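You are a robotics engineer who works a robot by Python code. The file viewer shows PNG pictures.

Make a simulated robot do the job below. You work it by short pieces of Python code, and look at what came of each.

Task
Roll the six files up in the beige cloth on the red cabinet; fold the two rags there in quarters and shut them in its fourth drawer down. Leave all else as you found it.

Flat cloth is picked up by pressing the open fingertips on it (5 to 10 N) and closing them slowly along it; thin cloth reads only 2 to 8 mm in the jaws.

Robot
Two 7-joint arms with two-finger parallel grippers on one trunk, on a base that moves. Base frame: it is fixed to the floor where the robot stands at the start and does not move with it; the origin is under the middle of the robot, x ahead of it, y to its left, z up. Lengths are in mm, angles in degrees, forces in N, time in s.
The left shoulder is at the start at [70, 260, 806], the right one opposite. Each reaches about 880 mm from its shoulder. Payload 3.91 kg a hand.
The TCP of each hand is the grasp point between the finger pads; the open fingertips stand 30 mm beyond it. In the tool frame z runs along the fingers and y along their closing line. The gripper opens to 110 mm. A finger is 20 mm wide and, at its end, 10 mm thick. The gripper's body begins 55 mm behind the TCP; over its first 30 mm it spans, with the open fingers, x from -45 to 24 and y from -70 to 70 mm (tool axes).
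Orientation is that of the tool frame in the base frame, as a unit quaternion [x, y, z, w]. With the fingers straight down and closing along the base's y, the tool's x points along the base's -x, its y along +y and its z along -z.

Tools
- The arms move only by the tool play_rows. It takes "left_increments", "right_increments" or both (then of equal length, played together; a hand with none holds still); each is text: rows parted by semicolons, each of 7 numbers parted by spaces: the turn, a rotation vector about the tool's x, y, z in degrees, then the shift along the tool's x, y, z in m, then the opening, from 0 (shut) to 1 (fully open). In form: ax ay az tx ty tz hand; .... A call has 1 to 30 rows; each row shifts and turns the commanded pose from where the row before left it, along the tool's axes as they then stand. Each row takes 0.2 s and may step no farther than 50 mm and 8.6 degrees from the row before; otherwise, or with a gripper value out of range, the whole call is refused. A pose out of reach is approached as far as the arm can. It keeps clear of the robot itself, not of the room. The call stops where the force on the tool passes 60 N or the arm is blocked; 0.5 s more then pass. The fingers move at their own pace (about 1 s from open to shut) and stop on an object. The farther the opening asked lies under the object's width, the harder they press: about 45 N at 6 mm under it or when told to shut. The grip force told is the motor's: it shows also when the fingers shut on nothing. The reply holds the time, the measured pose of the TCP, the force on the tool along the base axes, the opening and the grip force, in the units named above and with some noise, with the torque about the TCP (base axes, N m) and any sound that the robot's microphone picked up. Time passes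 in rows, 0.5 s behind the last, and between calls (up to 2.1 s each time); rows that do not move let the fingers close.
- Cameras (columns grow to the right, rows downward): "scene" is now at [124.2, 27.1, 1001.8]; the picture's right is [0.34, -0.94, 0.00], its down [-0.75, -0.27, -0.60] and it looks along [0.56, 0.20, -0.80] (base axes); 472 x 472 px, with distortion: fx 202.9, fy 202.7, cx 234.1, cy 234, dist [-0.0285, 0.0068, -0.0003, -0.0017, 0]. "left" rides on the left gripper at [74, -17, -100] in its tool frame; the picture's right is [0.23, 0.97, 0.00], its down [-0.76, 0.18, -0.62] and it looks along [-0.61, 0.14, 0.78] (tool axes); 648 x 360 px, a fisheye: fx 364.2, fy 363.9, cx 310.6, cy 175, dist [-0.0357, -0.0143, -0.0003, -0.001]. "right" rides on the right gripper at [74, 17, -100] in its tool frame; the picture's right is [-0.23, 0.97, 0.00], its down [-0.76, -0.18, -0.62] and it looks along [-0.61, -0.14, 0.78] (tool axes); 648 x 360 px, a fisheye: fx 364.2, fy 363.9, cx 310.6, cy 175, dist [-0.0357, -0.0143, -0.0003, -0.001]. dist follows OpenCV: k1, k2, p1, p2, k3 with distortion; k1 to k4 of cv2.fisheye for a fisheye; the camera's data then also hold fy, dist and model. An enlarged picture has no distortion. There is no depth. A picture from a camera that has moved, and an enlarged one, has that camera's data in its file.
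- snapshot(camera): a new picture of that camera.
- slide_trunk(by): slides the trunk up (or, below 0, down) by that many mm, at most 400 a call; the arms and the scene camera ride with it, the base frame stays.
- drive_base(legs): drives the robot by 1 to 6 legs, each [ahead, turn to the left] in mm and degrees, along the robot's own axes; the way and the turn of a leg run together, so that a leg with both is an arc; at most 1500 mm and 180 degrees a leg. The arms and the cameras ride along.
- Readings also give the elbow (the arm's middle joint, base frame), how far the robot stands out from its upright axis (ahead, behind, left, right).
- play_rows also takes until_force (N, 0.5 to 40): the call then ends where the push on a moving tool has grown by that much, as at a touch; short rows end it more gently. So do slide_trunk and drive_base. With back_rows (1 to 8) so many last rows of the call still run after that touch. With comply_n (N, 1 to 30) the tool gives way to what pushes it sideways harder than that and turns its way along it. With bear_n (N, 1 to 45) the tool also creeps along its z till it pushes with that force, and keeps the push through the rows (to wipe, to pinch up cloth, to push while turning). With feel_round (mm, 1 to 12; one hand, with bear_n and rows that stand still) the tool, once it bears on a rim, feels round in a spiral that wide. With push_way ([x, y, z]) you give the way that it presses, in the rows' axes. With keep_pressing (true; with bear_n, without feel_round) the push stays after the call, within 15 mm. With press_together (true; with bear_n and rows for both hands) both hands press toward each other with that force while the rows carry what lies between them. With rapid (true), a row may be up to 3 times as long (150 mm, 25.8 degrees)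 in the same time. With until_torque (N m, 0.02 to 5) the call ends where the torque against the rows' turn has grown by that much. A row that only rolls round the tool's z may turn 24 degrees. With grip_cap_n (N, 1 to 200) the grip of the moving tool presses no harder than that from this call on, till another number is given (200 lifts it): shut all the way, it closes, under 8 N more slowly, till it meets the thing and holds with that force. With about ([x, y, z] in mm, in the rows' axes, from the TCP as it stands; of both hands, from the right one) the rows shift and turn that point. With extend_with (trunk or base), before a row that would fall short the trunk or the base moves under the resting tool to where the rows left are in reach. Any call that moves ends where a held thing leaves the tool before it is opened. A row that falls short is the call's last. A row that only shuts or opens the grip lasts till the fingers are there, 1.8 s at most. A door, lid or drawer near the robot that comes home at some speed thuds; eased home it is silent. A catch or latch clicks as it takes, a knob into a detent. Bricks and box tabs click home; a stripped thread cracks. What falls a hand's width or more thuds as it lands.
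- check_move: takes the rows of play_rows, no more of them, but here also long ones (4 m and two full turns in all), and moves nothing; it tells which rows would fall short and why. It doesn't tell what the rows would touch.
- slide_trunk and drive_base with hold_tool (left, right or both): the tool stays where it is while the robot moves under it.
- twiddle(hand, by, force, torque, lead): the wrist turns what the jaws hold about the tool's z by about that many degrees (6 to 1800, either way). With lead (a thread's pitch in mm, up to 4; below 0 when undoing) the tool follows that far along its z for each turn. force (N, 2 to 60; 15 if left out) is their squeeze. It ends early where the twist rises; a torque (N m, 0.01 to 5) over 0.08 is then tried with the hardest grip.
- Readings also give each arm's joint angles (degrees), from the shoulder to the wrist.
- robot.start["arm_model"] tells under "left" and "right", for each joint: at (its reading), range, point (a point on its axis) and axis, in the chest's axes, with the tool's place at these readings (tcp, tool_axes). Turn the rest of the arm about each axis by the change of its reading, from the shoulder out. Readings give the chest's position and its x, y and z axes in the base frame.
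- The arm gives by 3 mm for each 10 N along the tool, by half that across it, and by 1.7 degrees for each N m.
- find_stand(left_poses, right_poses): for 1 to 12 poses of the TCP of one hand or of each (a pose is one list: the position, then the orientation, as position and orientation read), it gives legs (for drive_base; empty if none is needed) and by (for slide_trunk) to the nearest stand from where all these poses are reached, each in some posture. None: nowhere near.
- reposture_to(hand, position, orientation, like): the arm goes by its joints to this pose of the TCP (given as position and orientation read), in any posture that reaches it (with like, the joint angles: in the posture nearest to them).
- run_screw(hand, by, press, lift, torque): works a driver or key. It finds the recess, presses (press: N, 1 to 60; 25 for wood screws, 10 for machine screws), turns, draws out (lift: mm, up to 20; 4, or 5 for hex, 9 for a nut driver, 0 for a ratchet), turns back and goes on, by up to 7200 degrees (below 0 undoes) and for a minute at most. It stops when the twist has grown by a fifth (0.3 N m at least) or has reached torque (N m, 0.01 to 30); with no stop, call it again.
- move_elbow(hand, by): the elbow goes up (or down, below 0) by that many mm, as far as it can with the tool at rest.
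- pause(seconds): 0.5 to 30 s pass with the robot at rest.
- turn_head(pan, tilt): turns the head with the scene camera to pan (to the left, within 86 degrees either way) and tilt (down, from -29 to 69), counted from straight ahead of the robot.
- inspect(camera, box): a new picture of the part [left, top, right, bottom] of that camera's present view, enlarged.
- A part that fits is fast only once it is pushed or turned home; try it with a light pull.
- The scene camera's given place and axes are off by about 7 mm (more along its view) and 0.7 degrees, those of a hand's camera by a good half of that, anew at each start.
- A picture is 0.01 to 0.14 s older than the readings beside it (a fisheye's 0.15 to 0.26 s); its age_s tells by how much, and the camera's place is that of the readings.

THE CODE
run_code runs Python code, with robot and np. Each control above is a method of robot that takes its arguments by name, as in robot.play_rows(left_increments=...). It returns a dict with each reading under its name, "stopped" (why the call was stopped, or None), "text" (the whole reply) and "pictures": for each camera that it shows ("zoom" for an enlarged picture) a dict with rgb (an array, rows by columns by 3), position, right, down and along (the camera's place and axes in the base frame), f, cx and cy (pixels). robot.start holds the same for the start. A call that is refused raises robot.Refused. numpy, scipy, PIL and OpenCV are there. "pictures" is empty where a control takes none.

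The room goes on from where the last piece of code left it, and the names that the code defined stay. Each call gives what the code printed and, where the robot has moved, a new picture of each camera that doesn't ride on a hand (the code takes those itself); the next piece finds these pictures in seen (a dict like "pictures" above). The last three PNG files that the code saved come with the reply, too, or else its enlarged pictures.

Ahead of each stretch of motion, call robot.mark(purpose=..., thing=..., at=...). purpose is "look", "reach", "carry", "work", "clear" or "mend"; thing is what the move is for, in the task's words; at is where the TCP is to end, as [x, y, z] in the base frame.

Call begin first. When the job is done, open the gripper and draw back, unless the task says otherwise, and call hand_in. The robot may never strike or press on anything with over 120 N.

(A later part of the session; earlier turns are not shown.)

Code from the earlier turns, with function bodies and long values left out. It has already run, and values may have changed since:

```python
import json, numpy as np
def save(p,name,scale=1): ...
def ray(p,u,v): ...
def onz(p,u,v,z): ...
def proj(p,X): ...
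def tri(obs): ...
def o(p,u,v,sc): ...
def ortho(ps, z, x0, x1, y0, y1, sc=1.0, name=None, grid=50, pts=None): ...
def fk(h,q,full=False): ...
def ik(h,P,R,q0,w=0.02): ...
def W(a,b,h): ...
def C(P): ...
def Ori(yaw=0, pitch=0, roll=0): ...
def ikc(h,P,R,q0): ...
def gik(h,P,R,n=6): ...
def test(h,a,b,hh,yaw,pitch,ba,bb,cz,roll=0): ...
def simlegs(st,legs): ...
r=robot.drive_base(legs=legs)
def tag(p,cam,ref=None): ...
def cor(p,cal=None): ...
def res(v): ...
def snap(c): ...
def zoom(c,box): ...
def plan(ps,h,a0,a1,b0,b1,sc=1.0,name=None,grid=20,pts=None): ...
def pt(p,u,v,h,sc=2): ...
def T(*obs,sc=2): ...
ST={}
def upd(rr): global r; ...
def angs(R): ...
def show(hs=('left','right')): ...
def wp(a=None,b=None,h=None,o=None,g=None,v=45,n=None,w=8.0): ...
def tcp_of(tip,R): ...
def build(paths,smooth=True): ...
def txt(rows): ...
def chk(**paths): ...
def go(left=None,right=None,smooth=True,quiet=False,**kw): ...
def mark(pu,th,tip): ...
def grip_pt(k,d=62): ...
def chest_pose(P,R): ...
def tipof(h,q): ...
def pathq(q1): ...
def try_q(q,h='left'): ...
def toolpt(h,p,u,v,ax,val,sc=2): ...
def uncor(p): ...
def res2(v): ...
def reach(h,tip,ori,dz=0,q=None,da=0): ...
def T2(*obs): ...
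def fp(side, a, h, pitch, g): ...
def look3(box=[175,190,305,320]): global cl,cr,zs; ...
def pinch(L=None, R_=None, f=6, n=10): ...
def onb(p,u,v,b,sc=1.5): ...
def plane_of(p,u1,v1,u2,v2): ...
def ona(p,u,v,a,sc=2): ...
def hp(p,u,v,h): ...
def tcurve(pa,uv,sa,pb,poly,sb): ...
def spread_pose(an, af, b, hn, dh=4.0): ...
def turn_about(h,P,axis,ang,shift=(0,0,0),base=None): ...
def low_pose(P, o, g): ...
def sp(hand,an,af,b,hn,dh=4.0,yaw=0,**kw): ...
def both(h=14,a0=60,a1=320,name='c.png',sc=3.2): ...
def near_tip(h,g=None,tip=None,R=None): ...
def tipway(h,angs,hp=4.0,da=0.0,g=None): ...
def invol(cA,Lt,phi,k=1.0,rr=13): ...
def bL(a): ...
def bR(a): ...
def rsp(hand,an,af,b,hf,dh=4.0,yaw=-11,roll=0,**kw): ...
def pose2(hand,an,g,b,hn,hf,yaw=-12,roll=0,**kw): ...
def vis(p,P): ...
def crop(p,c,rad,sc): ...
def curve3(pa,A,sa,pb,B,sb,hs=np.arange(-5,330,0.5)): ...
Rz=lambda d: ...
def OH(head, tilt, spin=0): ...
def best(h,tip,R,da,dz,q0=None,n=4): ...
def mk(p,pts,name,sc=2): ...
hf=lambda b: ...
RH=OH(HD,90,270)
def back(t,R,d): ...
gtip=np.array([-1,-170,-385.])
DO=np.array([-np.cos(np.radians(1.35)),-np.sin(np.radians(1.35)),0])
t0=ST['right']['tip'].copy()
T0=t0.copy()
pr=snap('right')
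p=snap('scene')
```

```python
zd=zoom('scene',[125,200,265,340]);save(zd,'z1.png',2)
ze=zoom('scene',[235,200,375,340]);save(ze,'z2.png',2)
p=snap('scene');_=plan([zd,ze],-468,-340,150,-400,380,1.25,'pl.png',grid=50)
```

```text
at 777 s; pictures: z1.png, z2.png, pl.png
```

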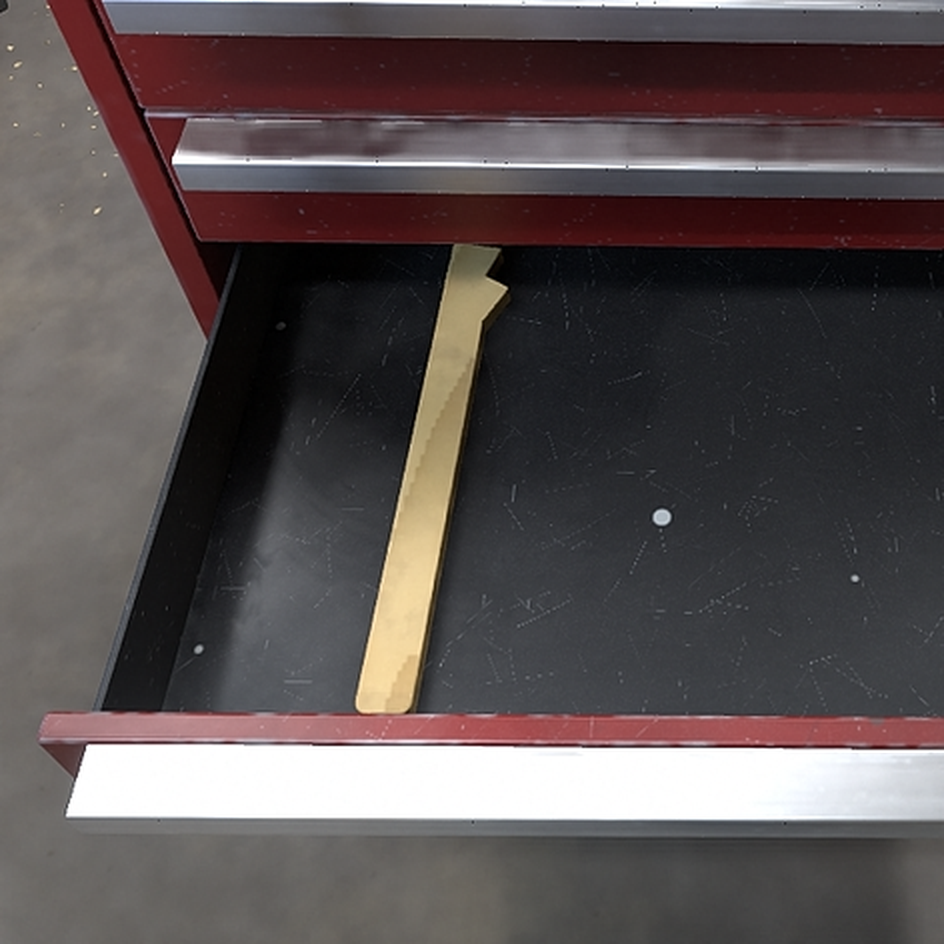

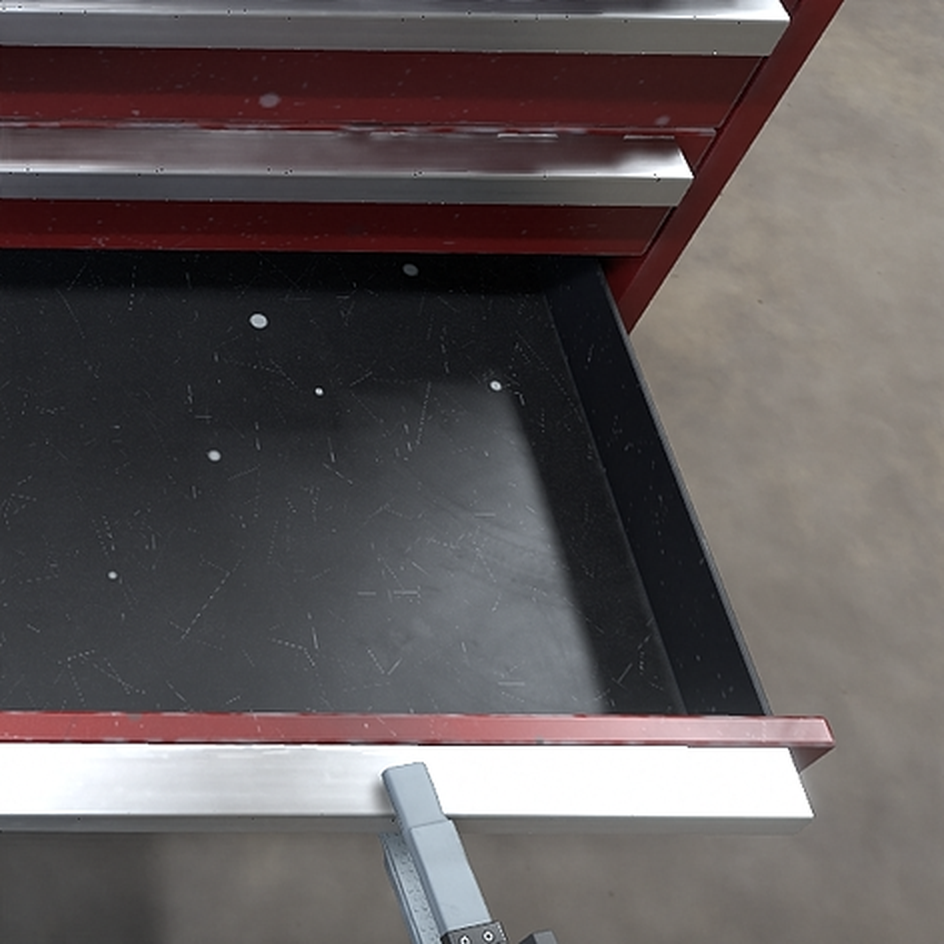

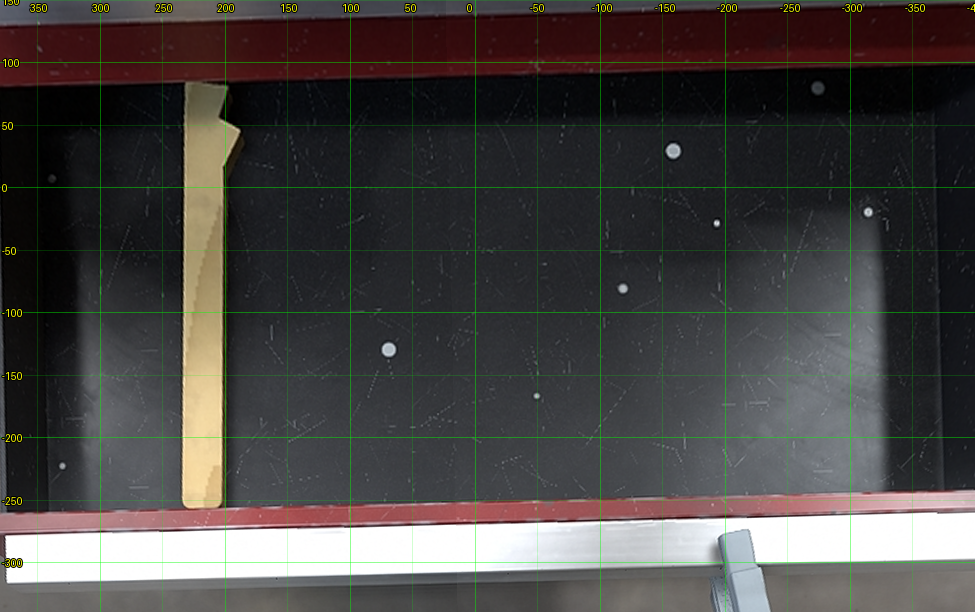

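```python
print('elbow',C(r['right_elbow']),C(r['left_elbow']))
RY=OH(15,74,270)
t=ST['right']['tip'].copy();Rn=ST['right']['R']
rp=np.array([-66,-80,0.])
path=[wp(g=44,n=2),wp(*back(t,Rn,42),v=25),wp(-340,-175,-290,o=OH(15,80,270)),wp(-210,-135,-200,o=OH(18,72,270)),wp(-95,-92,-50,o=RY),wp(*rp,v=30)]
chk(right=path)
q=r['right_joint angles']
for w_ in path[1:]:
    R_=Rn if w_['o'] is None and w_ is path[1] else (w_['o'] if w_['o'] is not None else RY)
    e,m,q=best('right',w_['p'],R_,0,0,q0=q);P,R__,pts=fk('right',q,True);Rc=np.array(r['chest axes']).T
    print(np.round(w_['p']),e,m,q,'elbow',C(Rc@pts[3]+r['chest position']).round(),'wrist',C(Rc@pts[4]+r['chest position']).round())
print(onb(ze,770,712,-370,2),onb(ze,683,712,-370,2),onb(ze,598,258,-363,2),onb(ze,545,295,-363,2))
print(onb(zd,103,708,333,2),onb(zd,165,708,333,2),onb(zd,240,245,340,2))
```

```text
elbow [-625.8 -419.2 -234.8] [-407.7  610.5   93.2]
{'right': 18}
every row is in reach
[-351. -186. -384.] 0 0.68 [-29  28 -47 100  47  24 -72] elbow [-742. -395. -217.] wrist [-640. -237. -357.]
[-340 -175 -290] 0 0.81 [-28  39 -55 130  49  -4 -87] elbow [-722. -455. -187.] wrist [-628. -248. -244.]
[-210 -135 -200] 0 0.96 [-10  24 -31 141  21 -50 -86] elbow [-629. -374. -256.] wrist [-468. -226. -172.]
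[-95 -92 -50] 0 0.89 [ 32  24 -37 136  -7 -81 -44] elbow [-385. -367. -191.] wrist [-311. -206.  -39.]
[-66. -80.   0.] 0 0.83 [ 43  19 -47 132  35 -87 -80] elbow [-330. -331. -157.] wrist [-290. -154.  -10.]
[-274.7 -370.  -377.8] [-243.5 -370.  -461.2] [  20.7 -363.  -378.5] [  52.3 -363.  -458.9]
[-290.5  333.  -380.5] [-262.6  333.  -453.8] [   1.3  340.  -374.6]
at 777 s; pictures: scene
```

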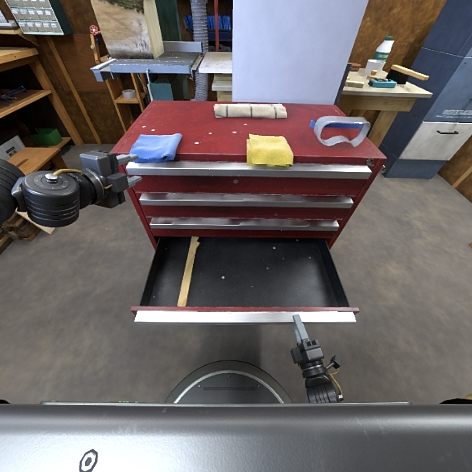

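```python
mark('clear','handle of the fourth drawer',back(t,Rn,42)+[0,0,-30])
ST['right']['g']=24
go(right=path[:2],smooth=False,quiet=True)
mark('reach','yellow rag',rp+[0,0,-30])
go(right=path[2:])
print('elbow',C(r['right_elbow']))
pr=snap('right');save(pr,'r.png',1.5);pl=snap('left');save(pl,'l.png',1.5)
p=snap('scene');save(p,'s.png',2)
```

```text
right tip [-64.2 -80.3   0. ] ypr [133.3  67.9  41.3] open 43.8 grip 0.0 F [-1.1  1.1  0.3] q [ 28  -8 -10 132 -13 -87 -80]
t 784.3 stopped None ["right joints allow a turn about the tool's z of: [250.0, -90.0]"]
elbow [-392.3 -171.5 -218.8]
at 784 s; pictures: scene, r.png, l.png, s.png
```

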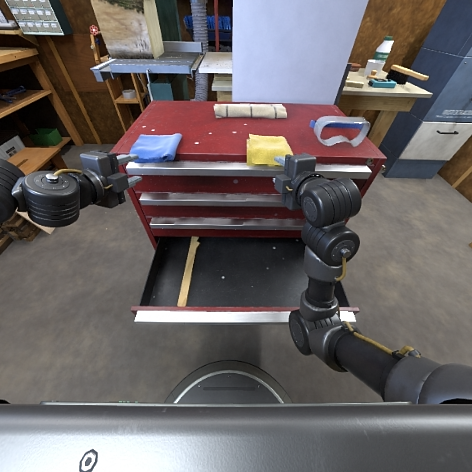

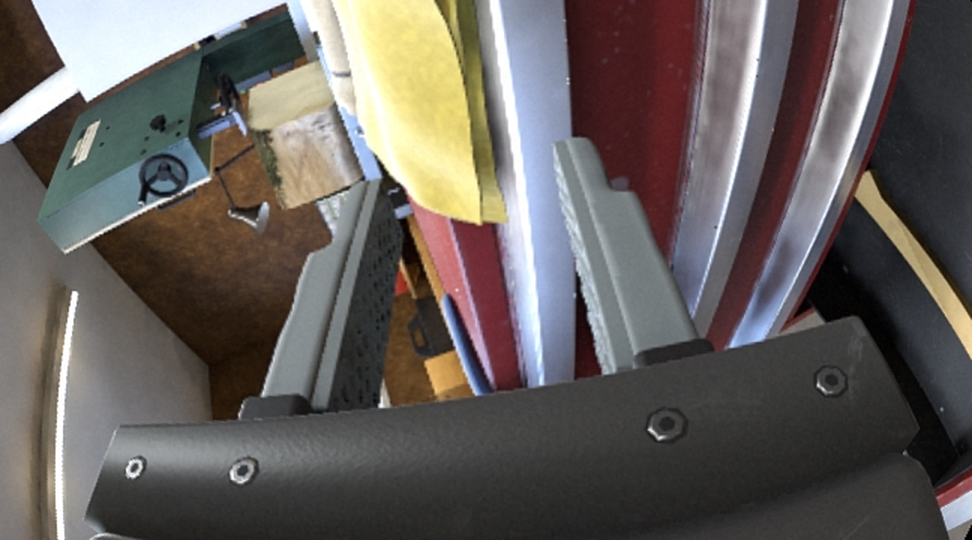

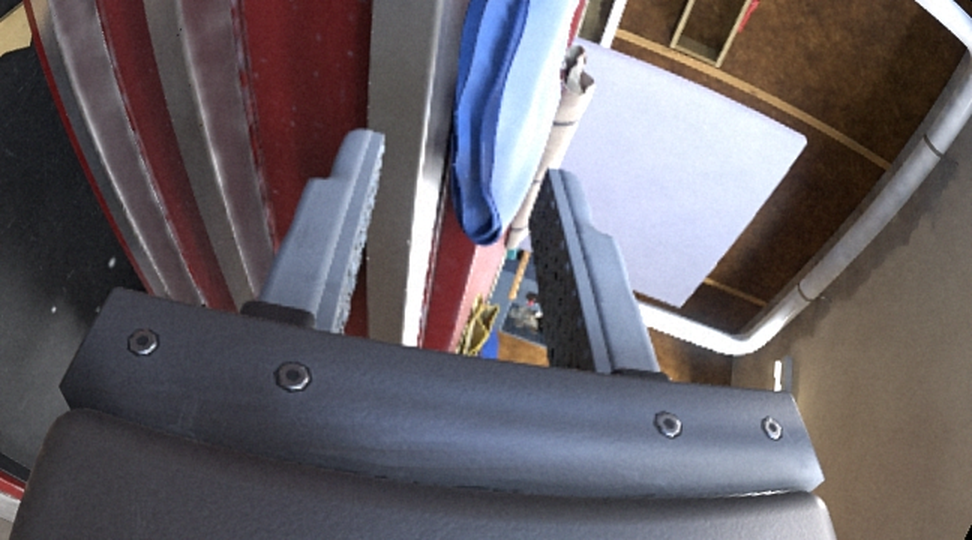

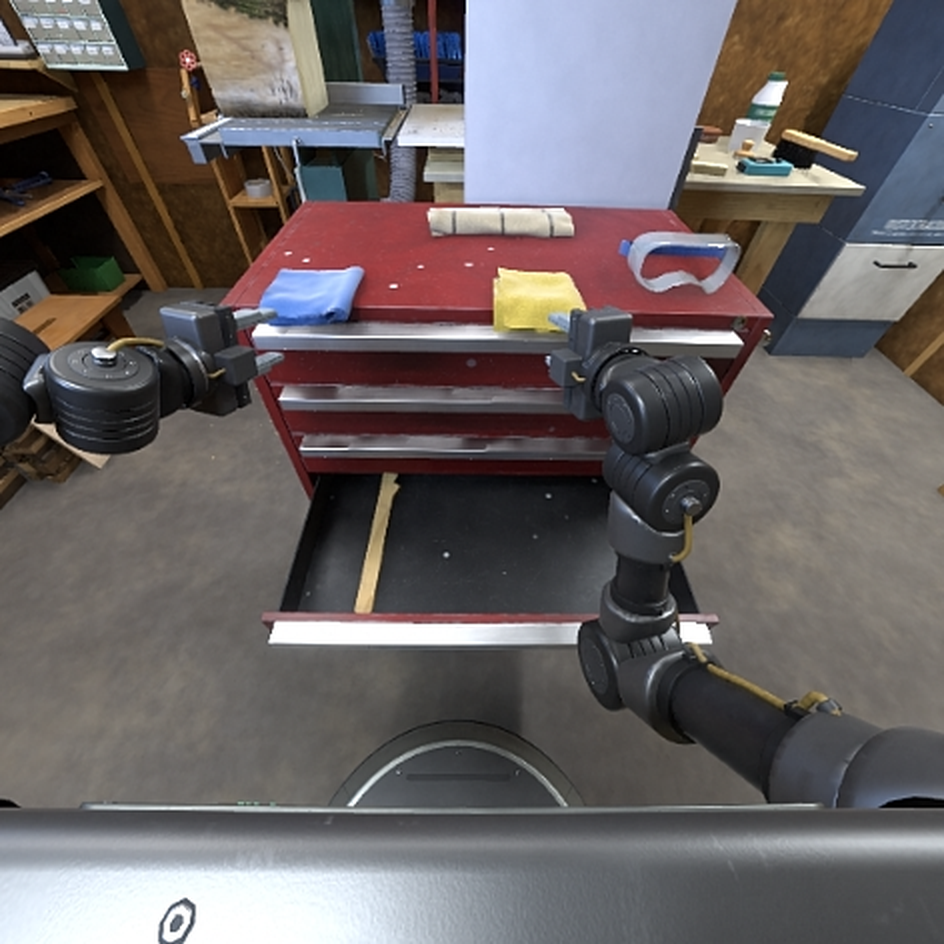

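```python
zr=zoom('right',[200,0,420,200]);save(zr,'zr.png',1.5)
zs=zoom('scene',[238,122,302,186]);save(zs,'zs.png',2)
zl=zoom('left',[230,0,420,200]);save(zl,'zl.png',1.5)
print(zr['rgb'].shape,zl['rgb'].shape,C(zr['position']),C(zl['position']))
```

```text
(648, 648, 3) (648, 648, 3) [-164.6 -181.9   19. ] [-179.2  390.7   23. ]
at 784 s; pictures: zr.png, zs.png, zl.png
```

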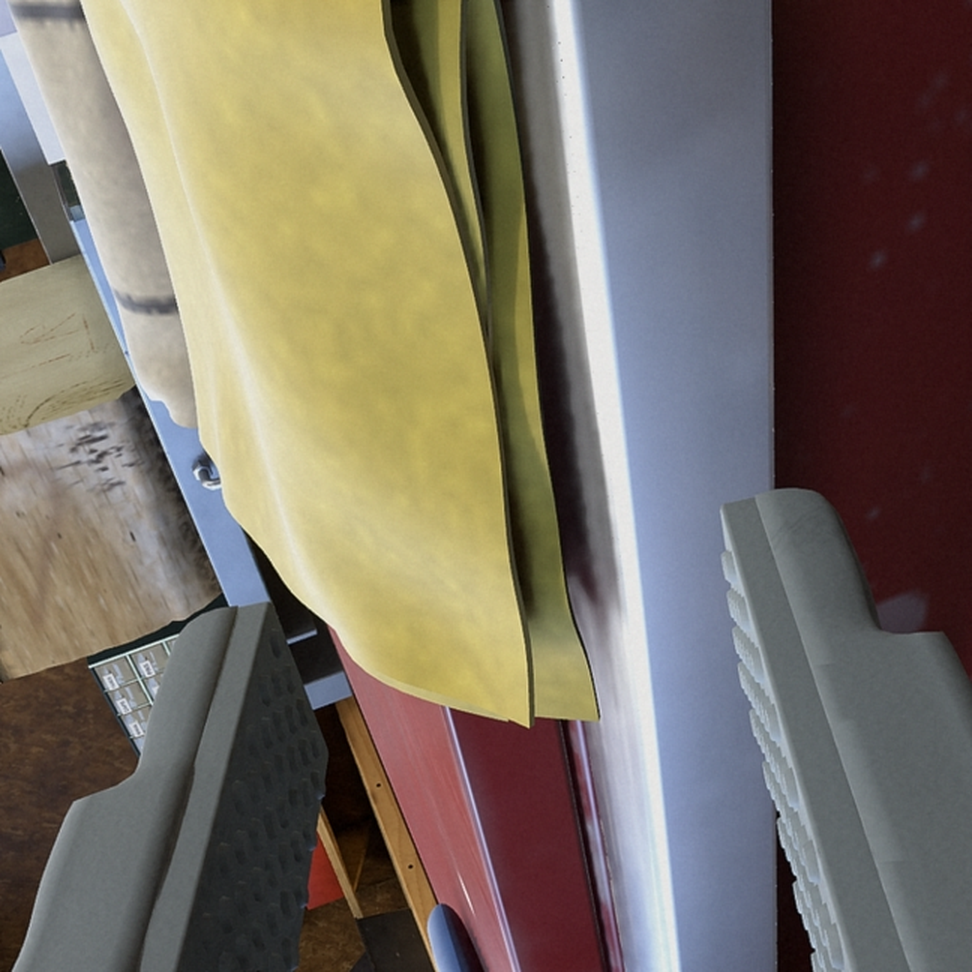

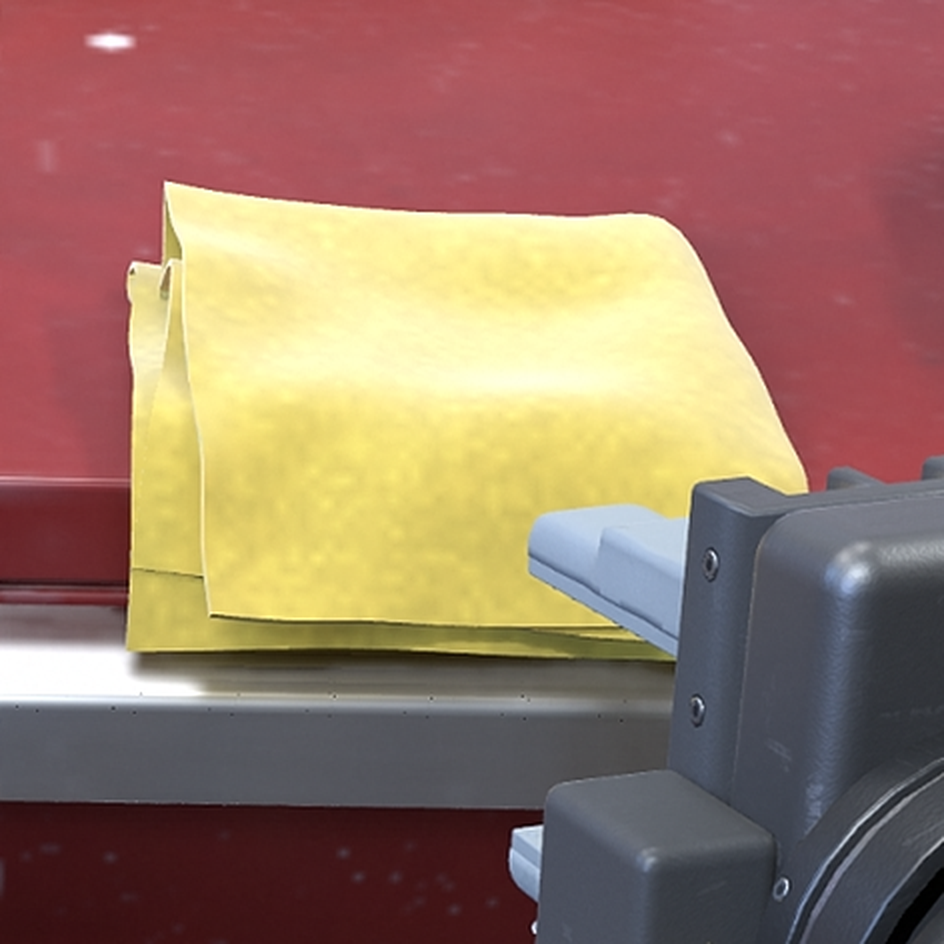

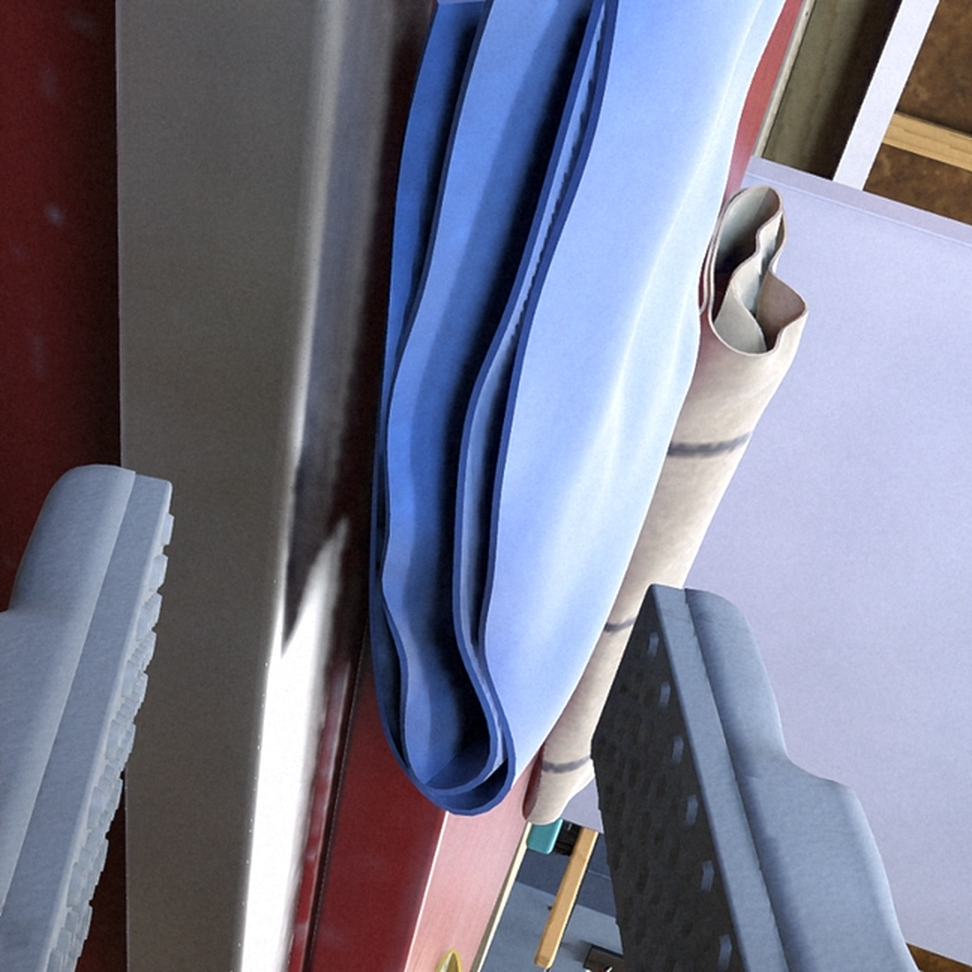

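```python
print('Y bottom corner',T2((zr,598,718,1.5),(zs,128,651,2)),'top corner',T2((zr,530,727,1.5),(zs,211,615,2)))
zb=zoom('scene',[124,120,188,184]);save(zb,'zb.png',2)
save(pl,'l.png',1.5)
```

```text
Y bottom corner ([-15.1, -2.5, -23.8], [1.1, 1.1]) top corner ([-24.4, -17.3, -10.2], [1.1, 1.1])
at 784 s; pictures: zb.png, l.png
```

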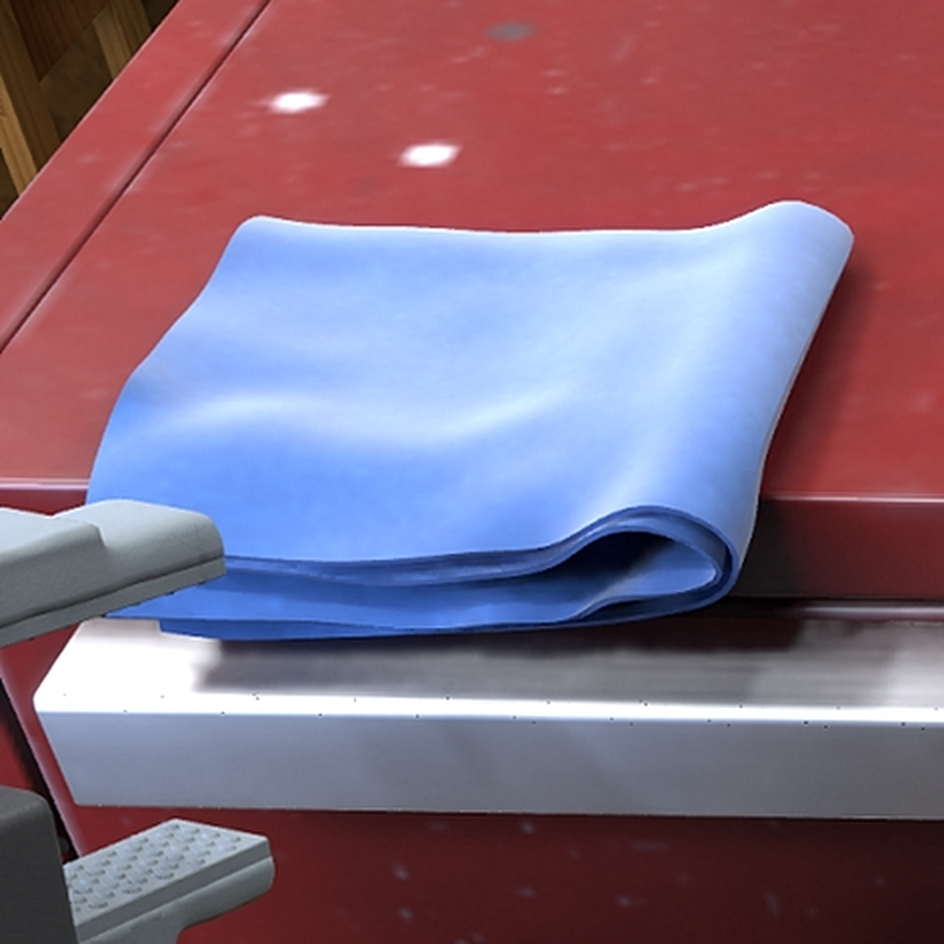

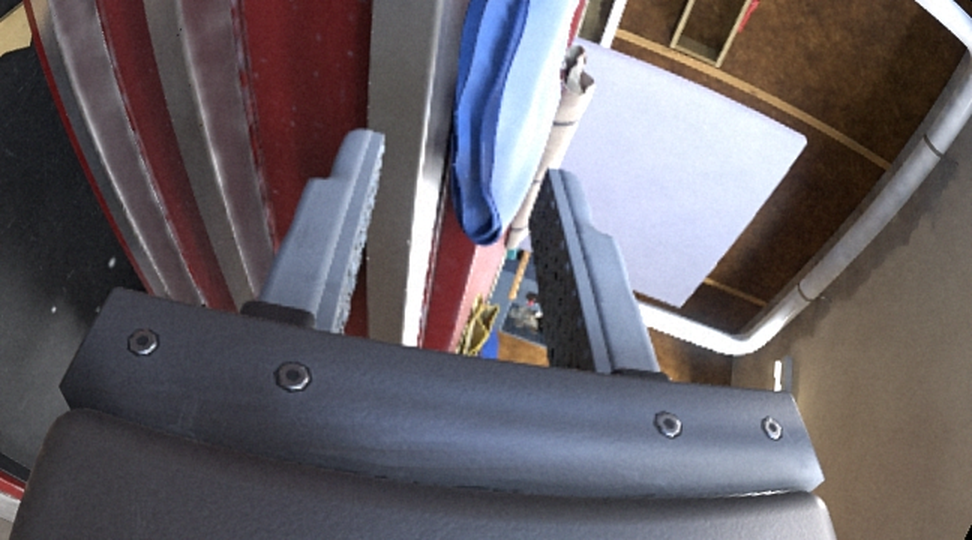

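```python
print('yellow bottom')
_=curve3(zs,[(200,652),(300,652),(400,655),(500,658),(600,660),(660,660)],2,zr,[(598,718),(585,650),(568,595),(560,530),(548,460),(537,390),(530,300),(526,200),(515,100),(497,0)],1.5,hs=np.arange(-45,30,0.25))
print('yellow top')
_=curve3(zs,[(300,619),(400,624),(500,627),(600,627)],2,zr,[(530,727),(526,640),(508,560),(502,470),(490,380),(470,270),(440,180),(400,70),(384,0)],1.5,hs=np.arange(-45,30,0.25))
print('blue bottom')
_=curve3(zb,[(230,640),(300,640),(400,637),(500,633),(580,626),(660,617),(720,600)],2,zl,[(436,0),(415,80),(400,160),(393,250),(385,350),(377,450),(371,550),(372,650),(385,730),(420,790),(460,813)],1.5,hs=np.arange(-45,30,0.25))
print('blue top')
_=curve3(zb,[(240,556),(330,561),(430,556),(540,546),(600,520),(650,506)],2,zl,[(618,0),(604,100),(585,170),(545,270),(520,350),(503,460),(494,560),(486,640),(500,700),(516,760)],1.5,hs=np.arange(-45,30,0.25))
# top handle front-top edge and cabinet edge
print('handle edge',[ona(zs,u,v,-27.5,2) for u,v in ((100,697),(400,698),(650,700))],[ona(zb,u,v,-35,2) for u,v in ((36,699),(400,703),(800,708))])
print('top edge',pt(zs,60,478,0),pt(zb,40,481,0),pt(zb,850,497,0))
print('handle from hand cams',[ona(zr,u,v,-27,1.5) for u,v in ((566,0),(600,300),(635,600),(665,950))],[ona(zr,u,v,-27,1.5) for u,v in ((772,0),(774,300),(777,900))])
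print([ona(zl,u,v,-35,1.5) for u,v in ((318,0),(300,400),(262,750))],[ona(zl,u,v,-35,1.5) for u,v in ((117,0),(120,400),(127,900))])
```

```text
yellow bottom
(200, 652) [[-22.0, -16.0, -21.0]]
(300, 652) [[-24.0, -35.0, -19.0]]
(400, 655) [[-24.0, -54.0, -19.0]]
(500, 658) [[-25.0, -73.0, -18.0]]
(600, 660) [[-20.0, -93.0, -21.0]]
(660, 660) [[-16.0, -106.0, -23.0]]
yellow top
(300, 619) [[-28.0, -34.0, -10.0]]
(400, 624) [[-28.0, -53.0, -10.0]]
(500, 627) [[-24.0, -72.0, -13.0]]
(600, 627) [[-21.0, -92.0, -14.0]]
blue bottom
(230, 640) [[-33.0, 295.0, -15.0], [-79.0, 270.0, 13.0]]
(300, 640) [[-34.0, 281.0, -14.0], [-72.0, 262.0, 9.0]]
(400, 637) [[-36.0, 261.0, -12.0], [-58.0, 250.0, 2.0]]
(500, 633) []
(580, 626) []
(660, 617) []
(720, 600) []
blue top
(240, 556) [[-29.0, 289.0, 0.0]]
(330, 561) [[-35.0, 270.0, 3.0]]
(430, 556) [[-35.0, 251.0, 4.0]]
(540, 546) []
(600, 520) []
(650, 506) []
handle edge [array([-27.5,   3.2, -27.7]), array([-27.5, -54.8, -26.1]), array([ -27.5, -102.9,  -25. ])] [array([-35. , 335.7, -27.5]), array([-35. , 265.2, -26.1]), array([-35. , 188. , -24.8])]
top edge [ 4.  12.2  0. ] [ -3.6 335.8   0. ] [ -1.1 180.5   0. ]
handle from hand cams [array([ -27. , -120.3,  -26.5]), array([-27. , -87.5, -26.8]), array([-27. , -39.2, -27.3]), array([-27. ,  55.5, -26.1])] [array([ -27. , -114. ,  -48.2]), array([-27. , -79.6, -48.6]), array([-27. ,  53.2, -49.9])]
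[array([-35. , 321. , -25.5]), array([-35. , 276.7, -23. ]), array([-35. , 214.2, -23.1])] [array([-35. , 315.1, -45.9]), array([-35. , 267.9, -45.7]), array([-35. , 162.6, -44.6])]
at 784 s; pictures: none, as the robot has not moved
```

```python
def down_in_tool(h): return [float(x) for x in ST[h]['R'].T@np.array([0,0,-1.])]
mark('work','yellow rag: slide it in a little to free its edge',(58,-62,8))
ST['right']['g']=44
go(right=[wp(-50,-77,46,v=30),wp(30,-64,54,v=35),wp(46,-62,45,v=15)],quiet=True)
t=ST['right']['tip'].copy()
go(right=[wp(n=5),wp(t[0]+12,t[1]+0.3,t[2],v=2.5),wp(n=1)],smooth=False,bear_n=2.5,push_way=down_in_tool('right'))
zs=zoom('scene',[238,122,302,186]);save(zs,'zs.png',2)
pr=snap('right');save(pr,'r.png',1.5)
```

```text
right tip [ 57.9 -62.5  36.6] ypr [133.3  67.9  41.3] open 43.6 grip 0.2 F [-1.4  1.4  0.8] q [ 44  -7  -9 106 -12 -77 -77]
t 788.9 stopped None ["right joints allow a turn about the tool's z of: [60.0, -240.0]"]
at 789 s; pictures: scene, zs.png, r.png
```

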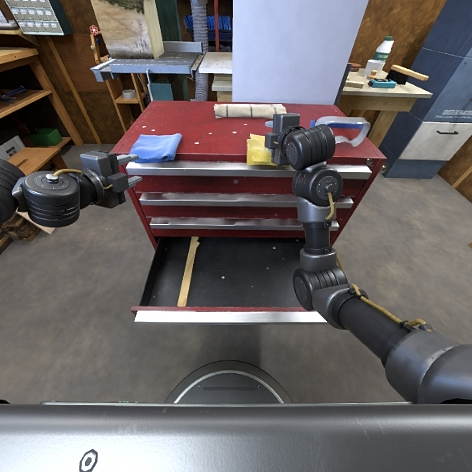

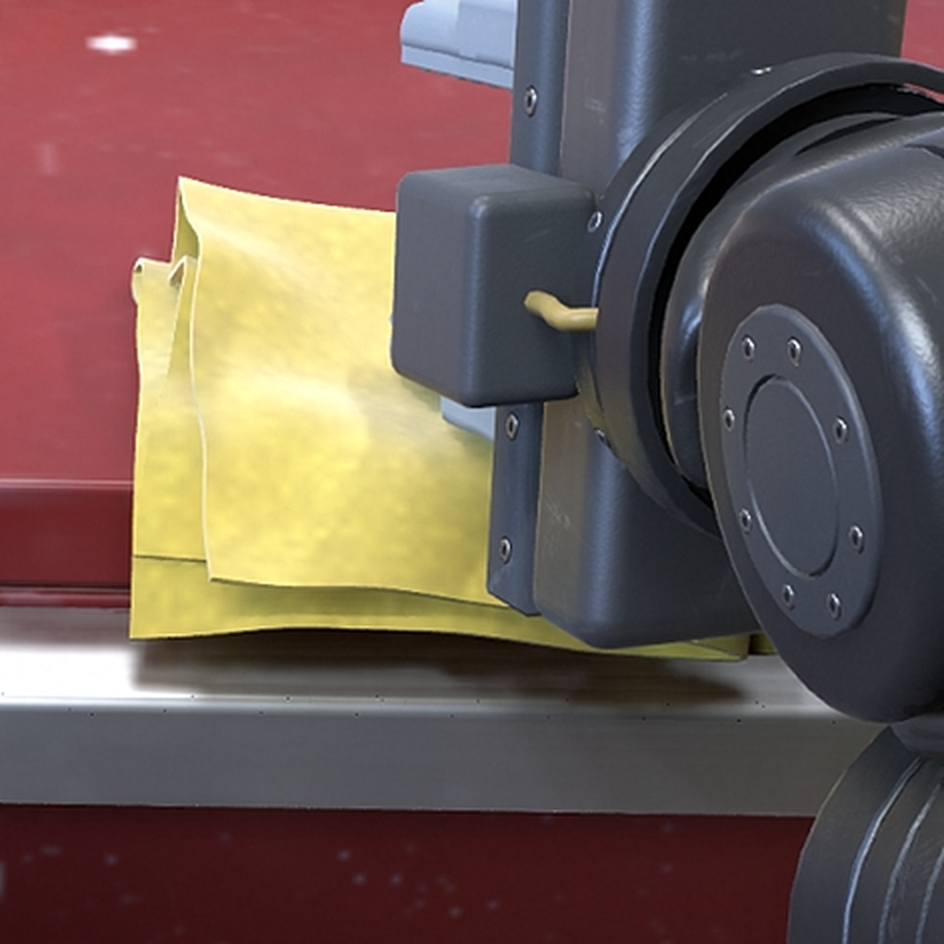

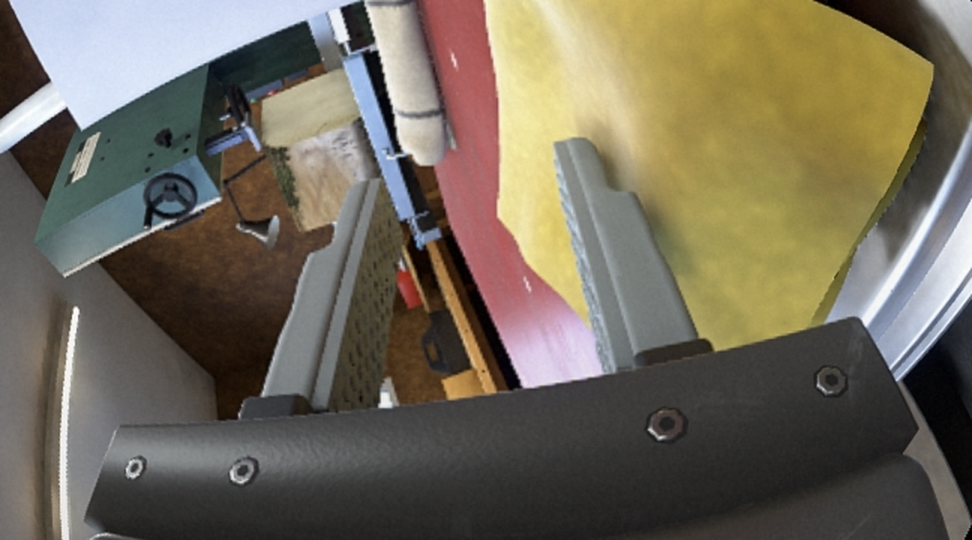

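```python
t=ST['right']['tip'].copy()
go(right=[wp(n=4),wp(t[0]+9,t[1]+0.2,t[2],v=2.0),wp(n=2)],smooth=False,bear_n=4,push_way=down_in_tool('right'))
print([l for l in r['text'].split('\n') if 'force' in l or 'bear' in l or 'push' in l])
zs=zoom('scene',[238,122,302,186]);save(zs,'zs.png',2)
pr=snap('right');save(pr,'r.png',1.5)
```

```text
right tip [ 65.6 -61.5  34.5] ypr [133.9  67.9  41.9] open 43.6 grip 0.0 F [-2.4  1.2  3.8] q [ 44  -6 -10 104 -12 -75 -77]
t 791.5 stopped None ["right joints allow a turn about the tool's z of: [60.0, -240.0]"]
['left_wrist_force: [-0.2, 0.1, -0.1]', 'left_mean force: [-0.06, 0.1, -0.04]', 'left_finger_force: 0.0', 'right_wrist_force: [-2.5, 0.9, 3.8]', 'right_mean force: [-2.66, 0.93, 4.23]', 'right_finger_force: 0.0']
at 792 s; pictures: scene, zs.png, r.png
```

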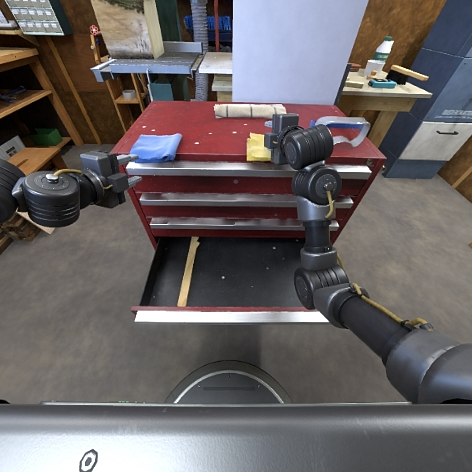

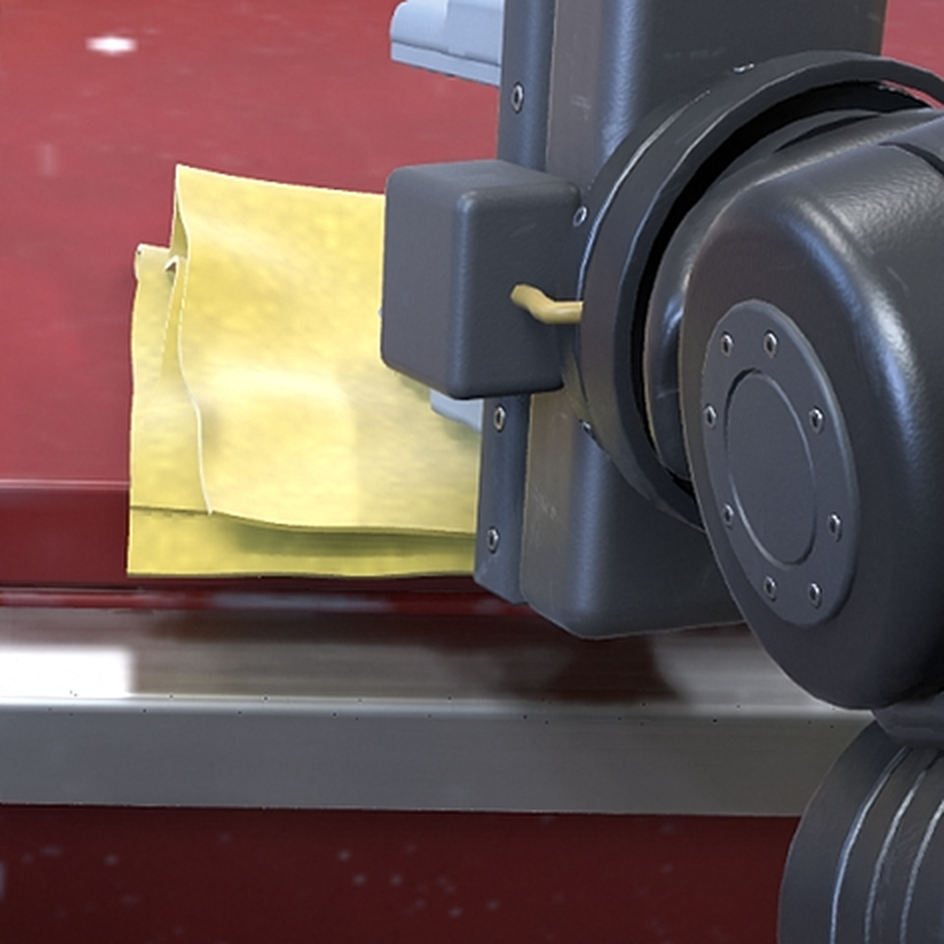

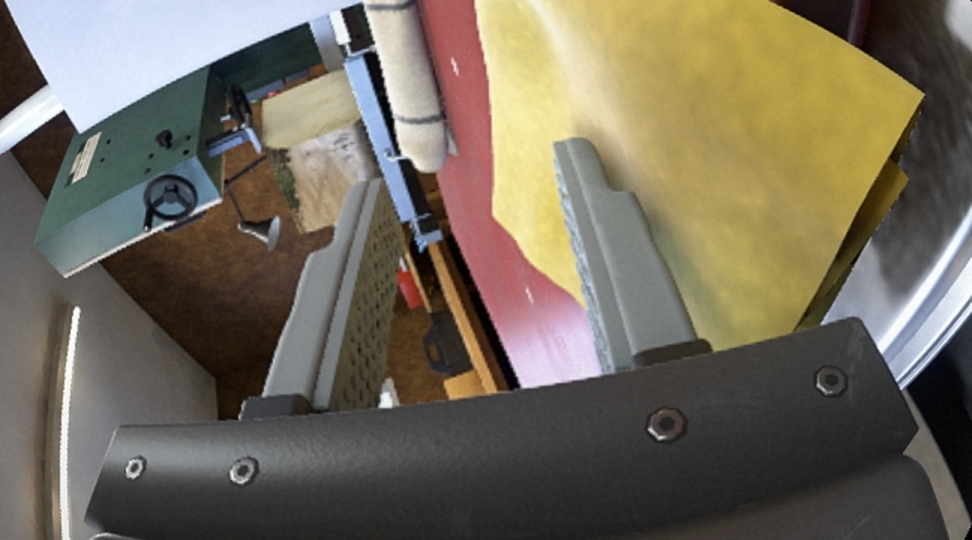

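```python
mark('reach','yellow rag',(-42,-72,-22))
ST['right']['g']=44;ST['left']['g']=44
go(right=[wp(58,-63,54,v=20),wp(-40,-73,48,v=35),wp(-46,-74,9,v=20)],
   left=[wp(-64,281,35,v=35),wp(20,265,56,v=35),wp(42,261,40,v=15)],quiet=True)
mark('work','blue rag: slide it in a little to free its edge',(50,261,5))
t=ST['left']['tip'].copy()
go(left=[wp(n=8),wp(t[0]+8,t[1]+0.2,t[2],v=2.0),wp(n=2)],smooth=False,bear_n=4,push_way=down_in_tool('left'))
show()
zs=zoom('scene',[238,122,302,186]);save(zs,'zs.png',2)
zr=zoom('right',[200,0,420,200]);save(zr,'zr.png',1.5)
zb=zoom('scene',[124,120,188,184]);save(zb,'zb.png',2)
```

```text
left tip [ 49.5 261.5  34.9] ypr [-134.2   68.3  -42. ] open 44.2 grip 0.2 F [-0.9 -0.   3.8] q [ 92  49 -88 109 -27 -40  18]
t 796.7 stopped None ["left joints allow a turn about the tool's z of: [210.0, -200.0]"]
left tip [ 49.5 261.5  34.9] ypr [-134.2   68.3  -42. ] open 44.2 grip 0.2 F [-0.9 -0.   3.8] q [ 92  49 -88 109 -27 -40  18]
right tip [-45.2 -73.7   7.8] ypr [133.7  68.   41.7] open 43.8 grip 0.1 F [-1.5  1.4  0.4] q [ 31  -8  -9 128 -18 -85 -74]
t 796.7 stopped None ["left joints allow a turn about the tool's z of: [210.0, -200.0]"]
at 797 s; pictures: scene, zs.png, zr.png, zb.png
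```

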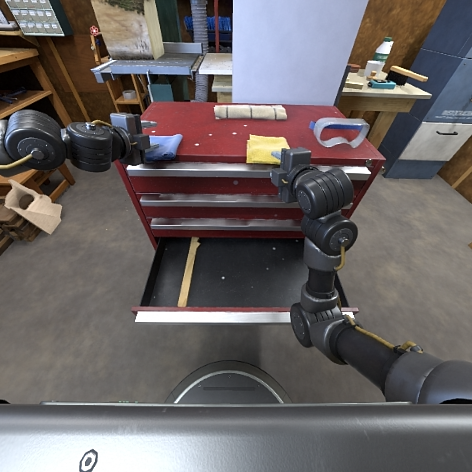

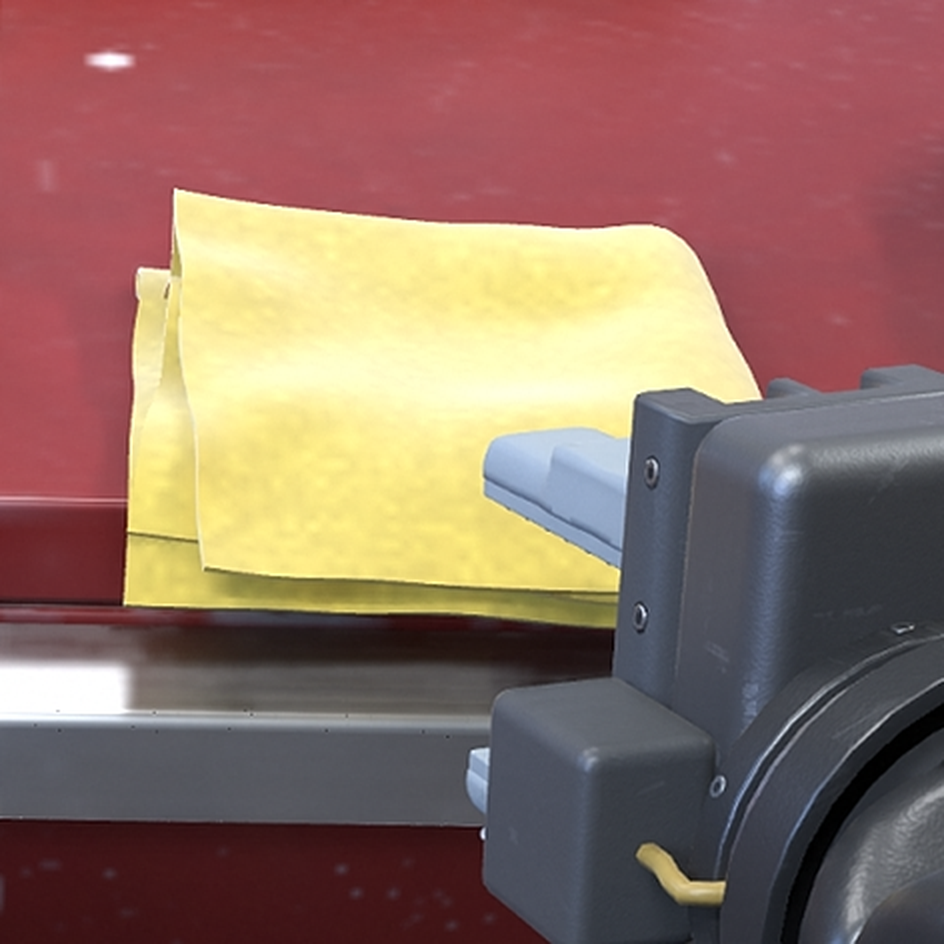

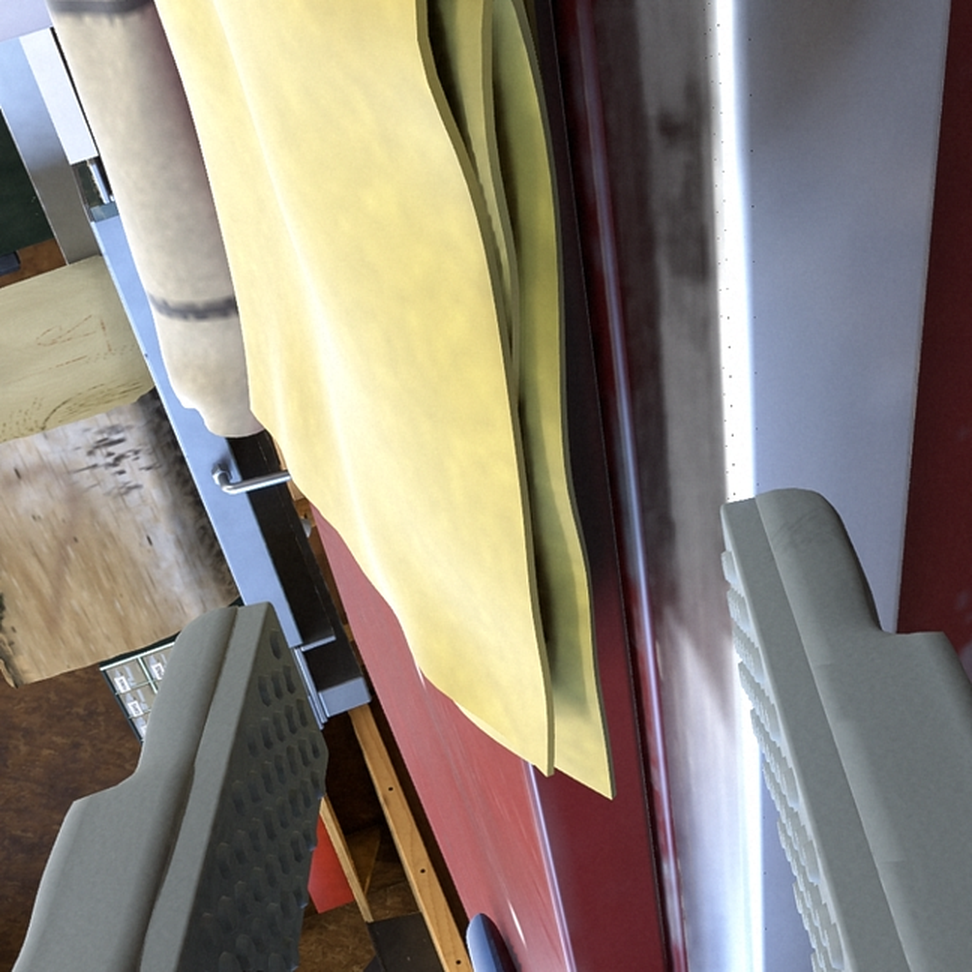

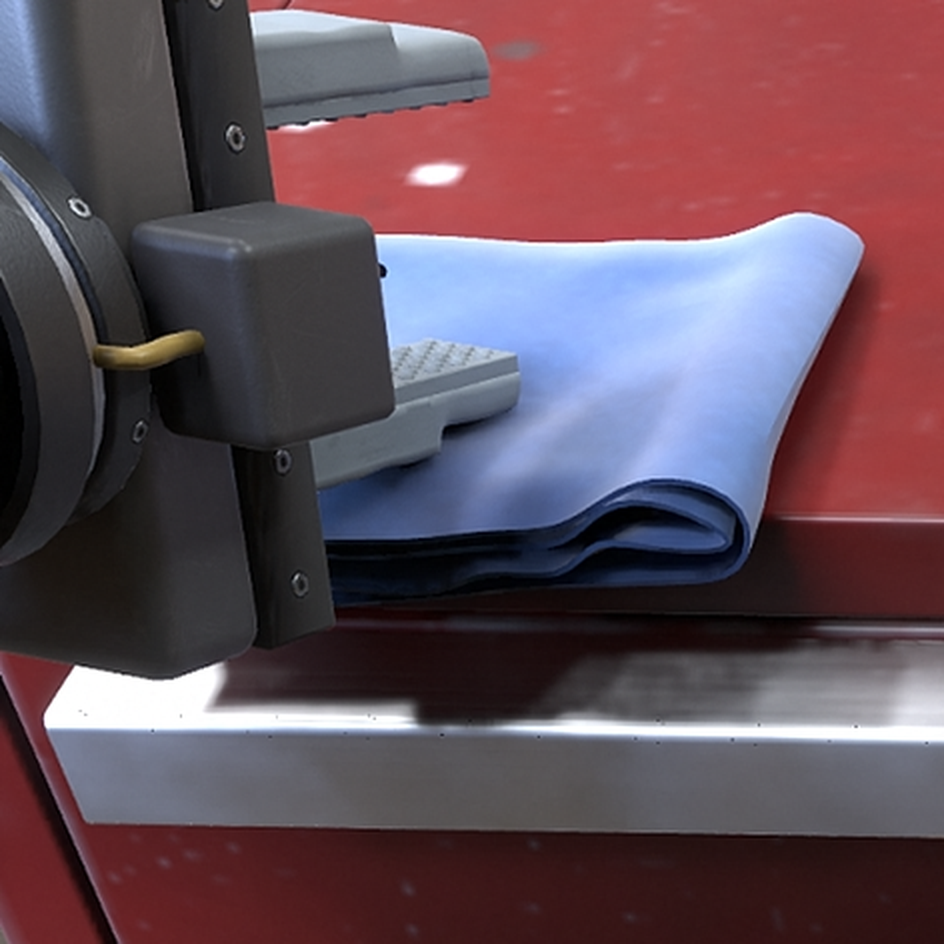

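```python
print('Y bottom corner',T2((zr,612,798,1.5),(zs,124,605,2)),'top corner',T2((zr,552,775,1.5),(zs,204,569,2)))
_=curve3(zs,[(200,607),(300,610),(400,613),(500,620),(600,627)],2,zr,[(612,798),(600,690),(590,580),(570,480),(566,380),(562,280),(555,180),(540,80),(522,0)],1.5,hs=np.arange(-35,15,0.25))
_=curve3(zs,[(300,577),(400,583),(500,589),(600,592)],2,zr,[(552,775),(547,680),(530,560),(520,450),(508,340),(490,240),(465,160),(432,70),(420,0)],1.5,hs=np.arange(-35,15,0.25))
print('ply2 corner',ona(zs,127,532,-10,2))
mark('reach','blue rag',(-50,272,-22))
ST['left']['g']=44
go(left=[wp(42,262,54,v=20),wp(-46,272,48,v=35),wp(-52,273,10,v=20)])
zb=zoom('scene',[124,120,188,184]);save(zb,'zb.png',2)
zl=zoom('left',[230,0,420,200]);save(zl,'zl.png',1.5)
```

```text
Y bottom corner ([-15.8, -0.8, -10.2], [0.5, 0.5]) top corner ([-18.8, -15.3, -0.7], [0.3, 0.3])
(200, 607) [[-18.0, -15.0, -9.0], [-20.0, -15.0, -8.0]]
(300, 610) [[-17.0, -35.0, -10.0]]
(400, 613) [[-16.0, -54.0, -10.0]]
(500, 620) [[-20.0, -73.0, -10.0]]
(600, 627) [[-16.0, -93.0, -12.0]]
(300, 577) [[-20.0, -34.0, -2.0]]
(400, 583) [[-19.0, -53.0, -3.0]]
(500, 589) [[-17.0, -72.0, -4.0]]
(600, 592) [[-15.0, -92.0, -6.0]]
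ply2 corner [-10.   -0.6   1.1]
left tip [-51.3 274.2   7.4] ypr [-133.7   68.3  -41.5] open 44.6 grip 0.1 F [-0.1  0.1 -0.1] q [ 89  59 -88 130 -29 -51  22]
t 798.5 stopped None ["left joints allow a turn about the tool's z of: [190.0, -150.0]"]
at 798 s; pictures: scene, zb.png, zl.png
```

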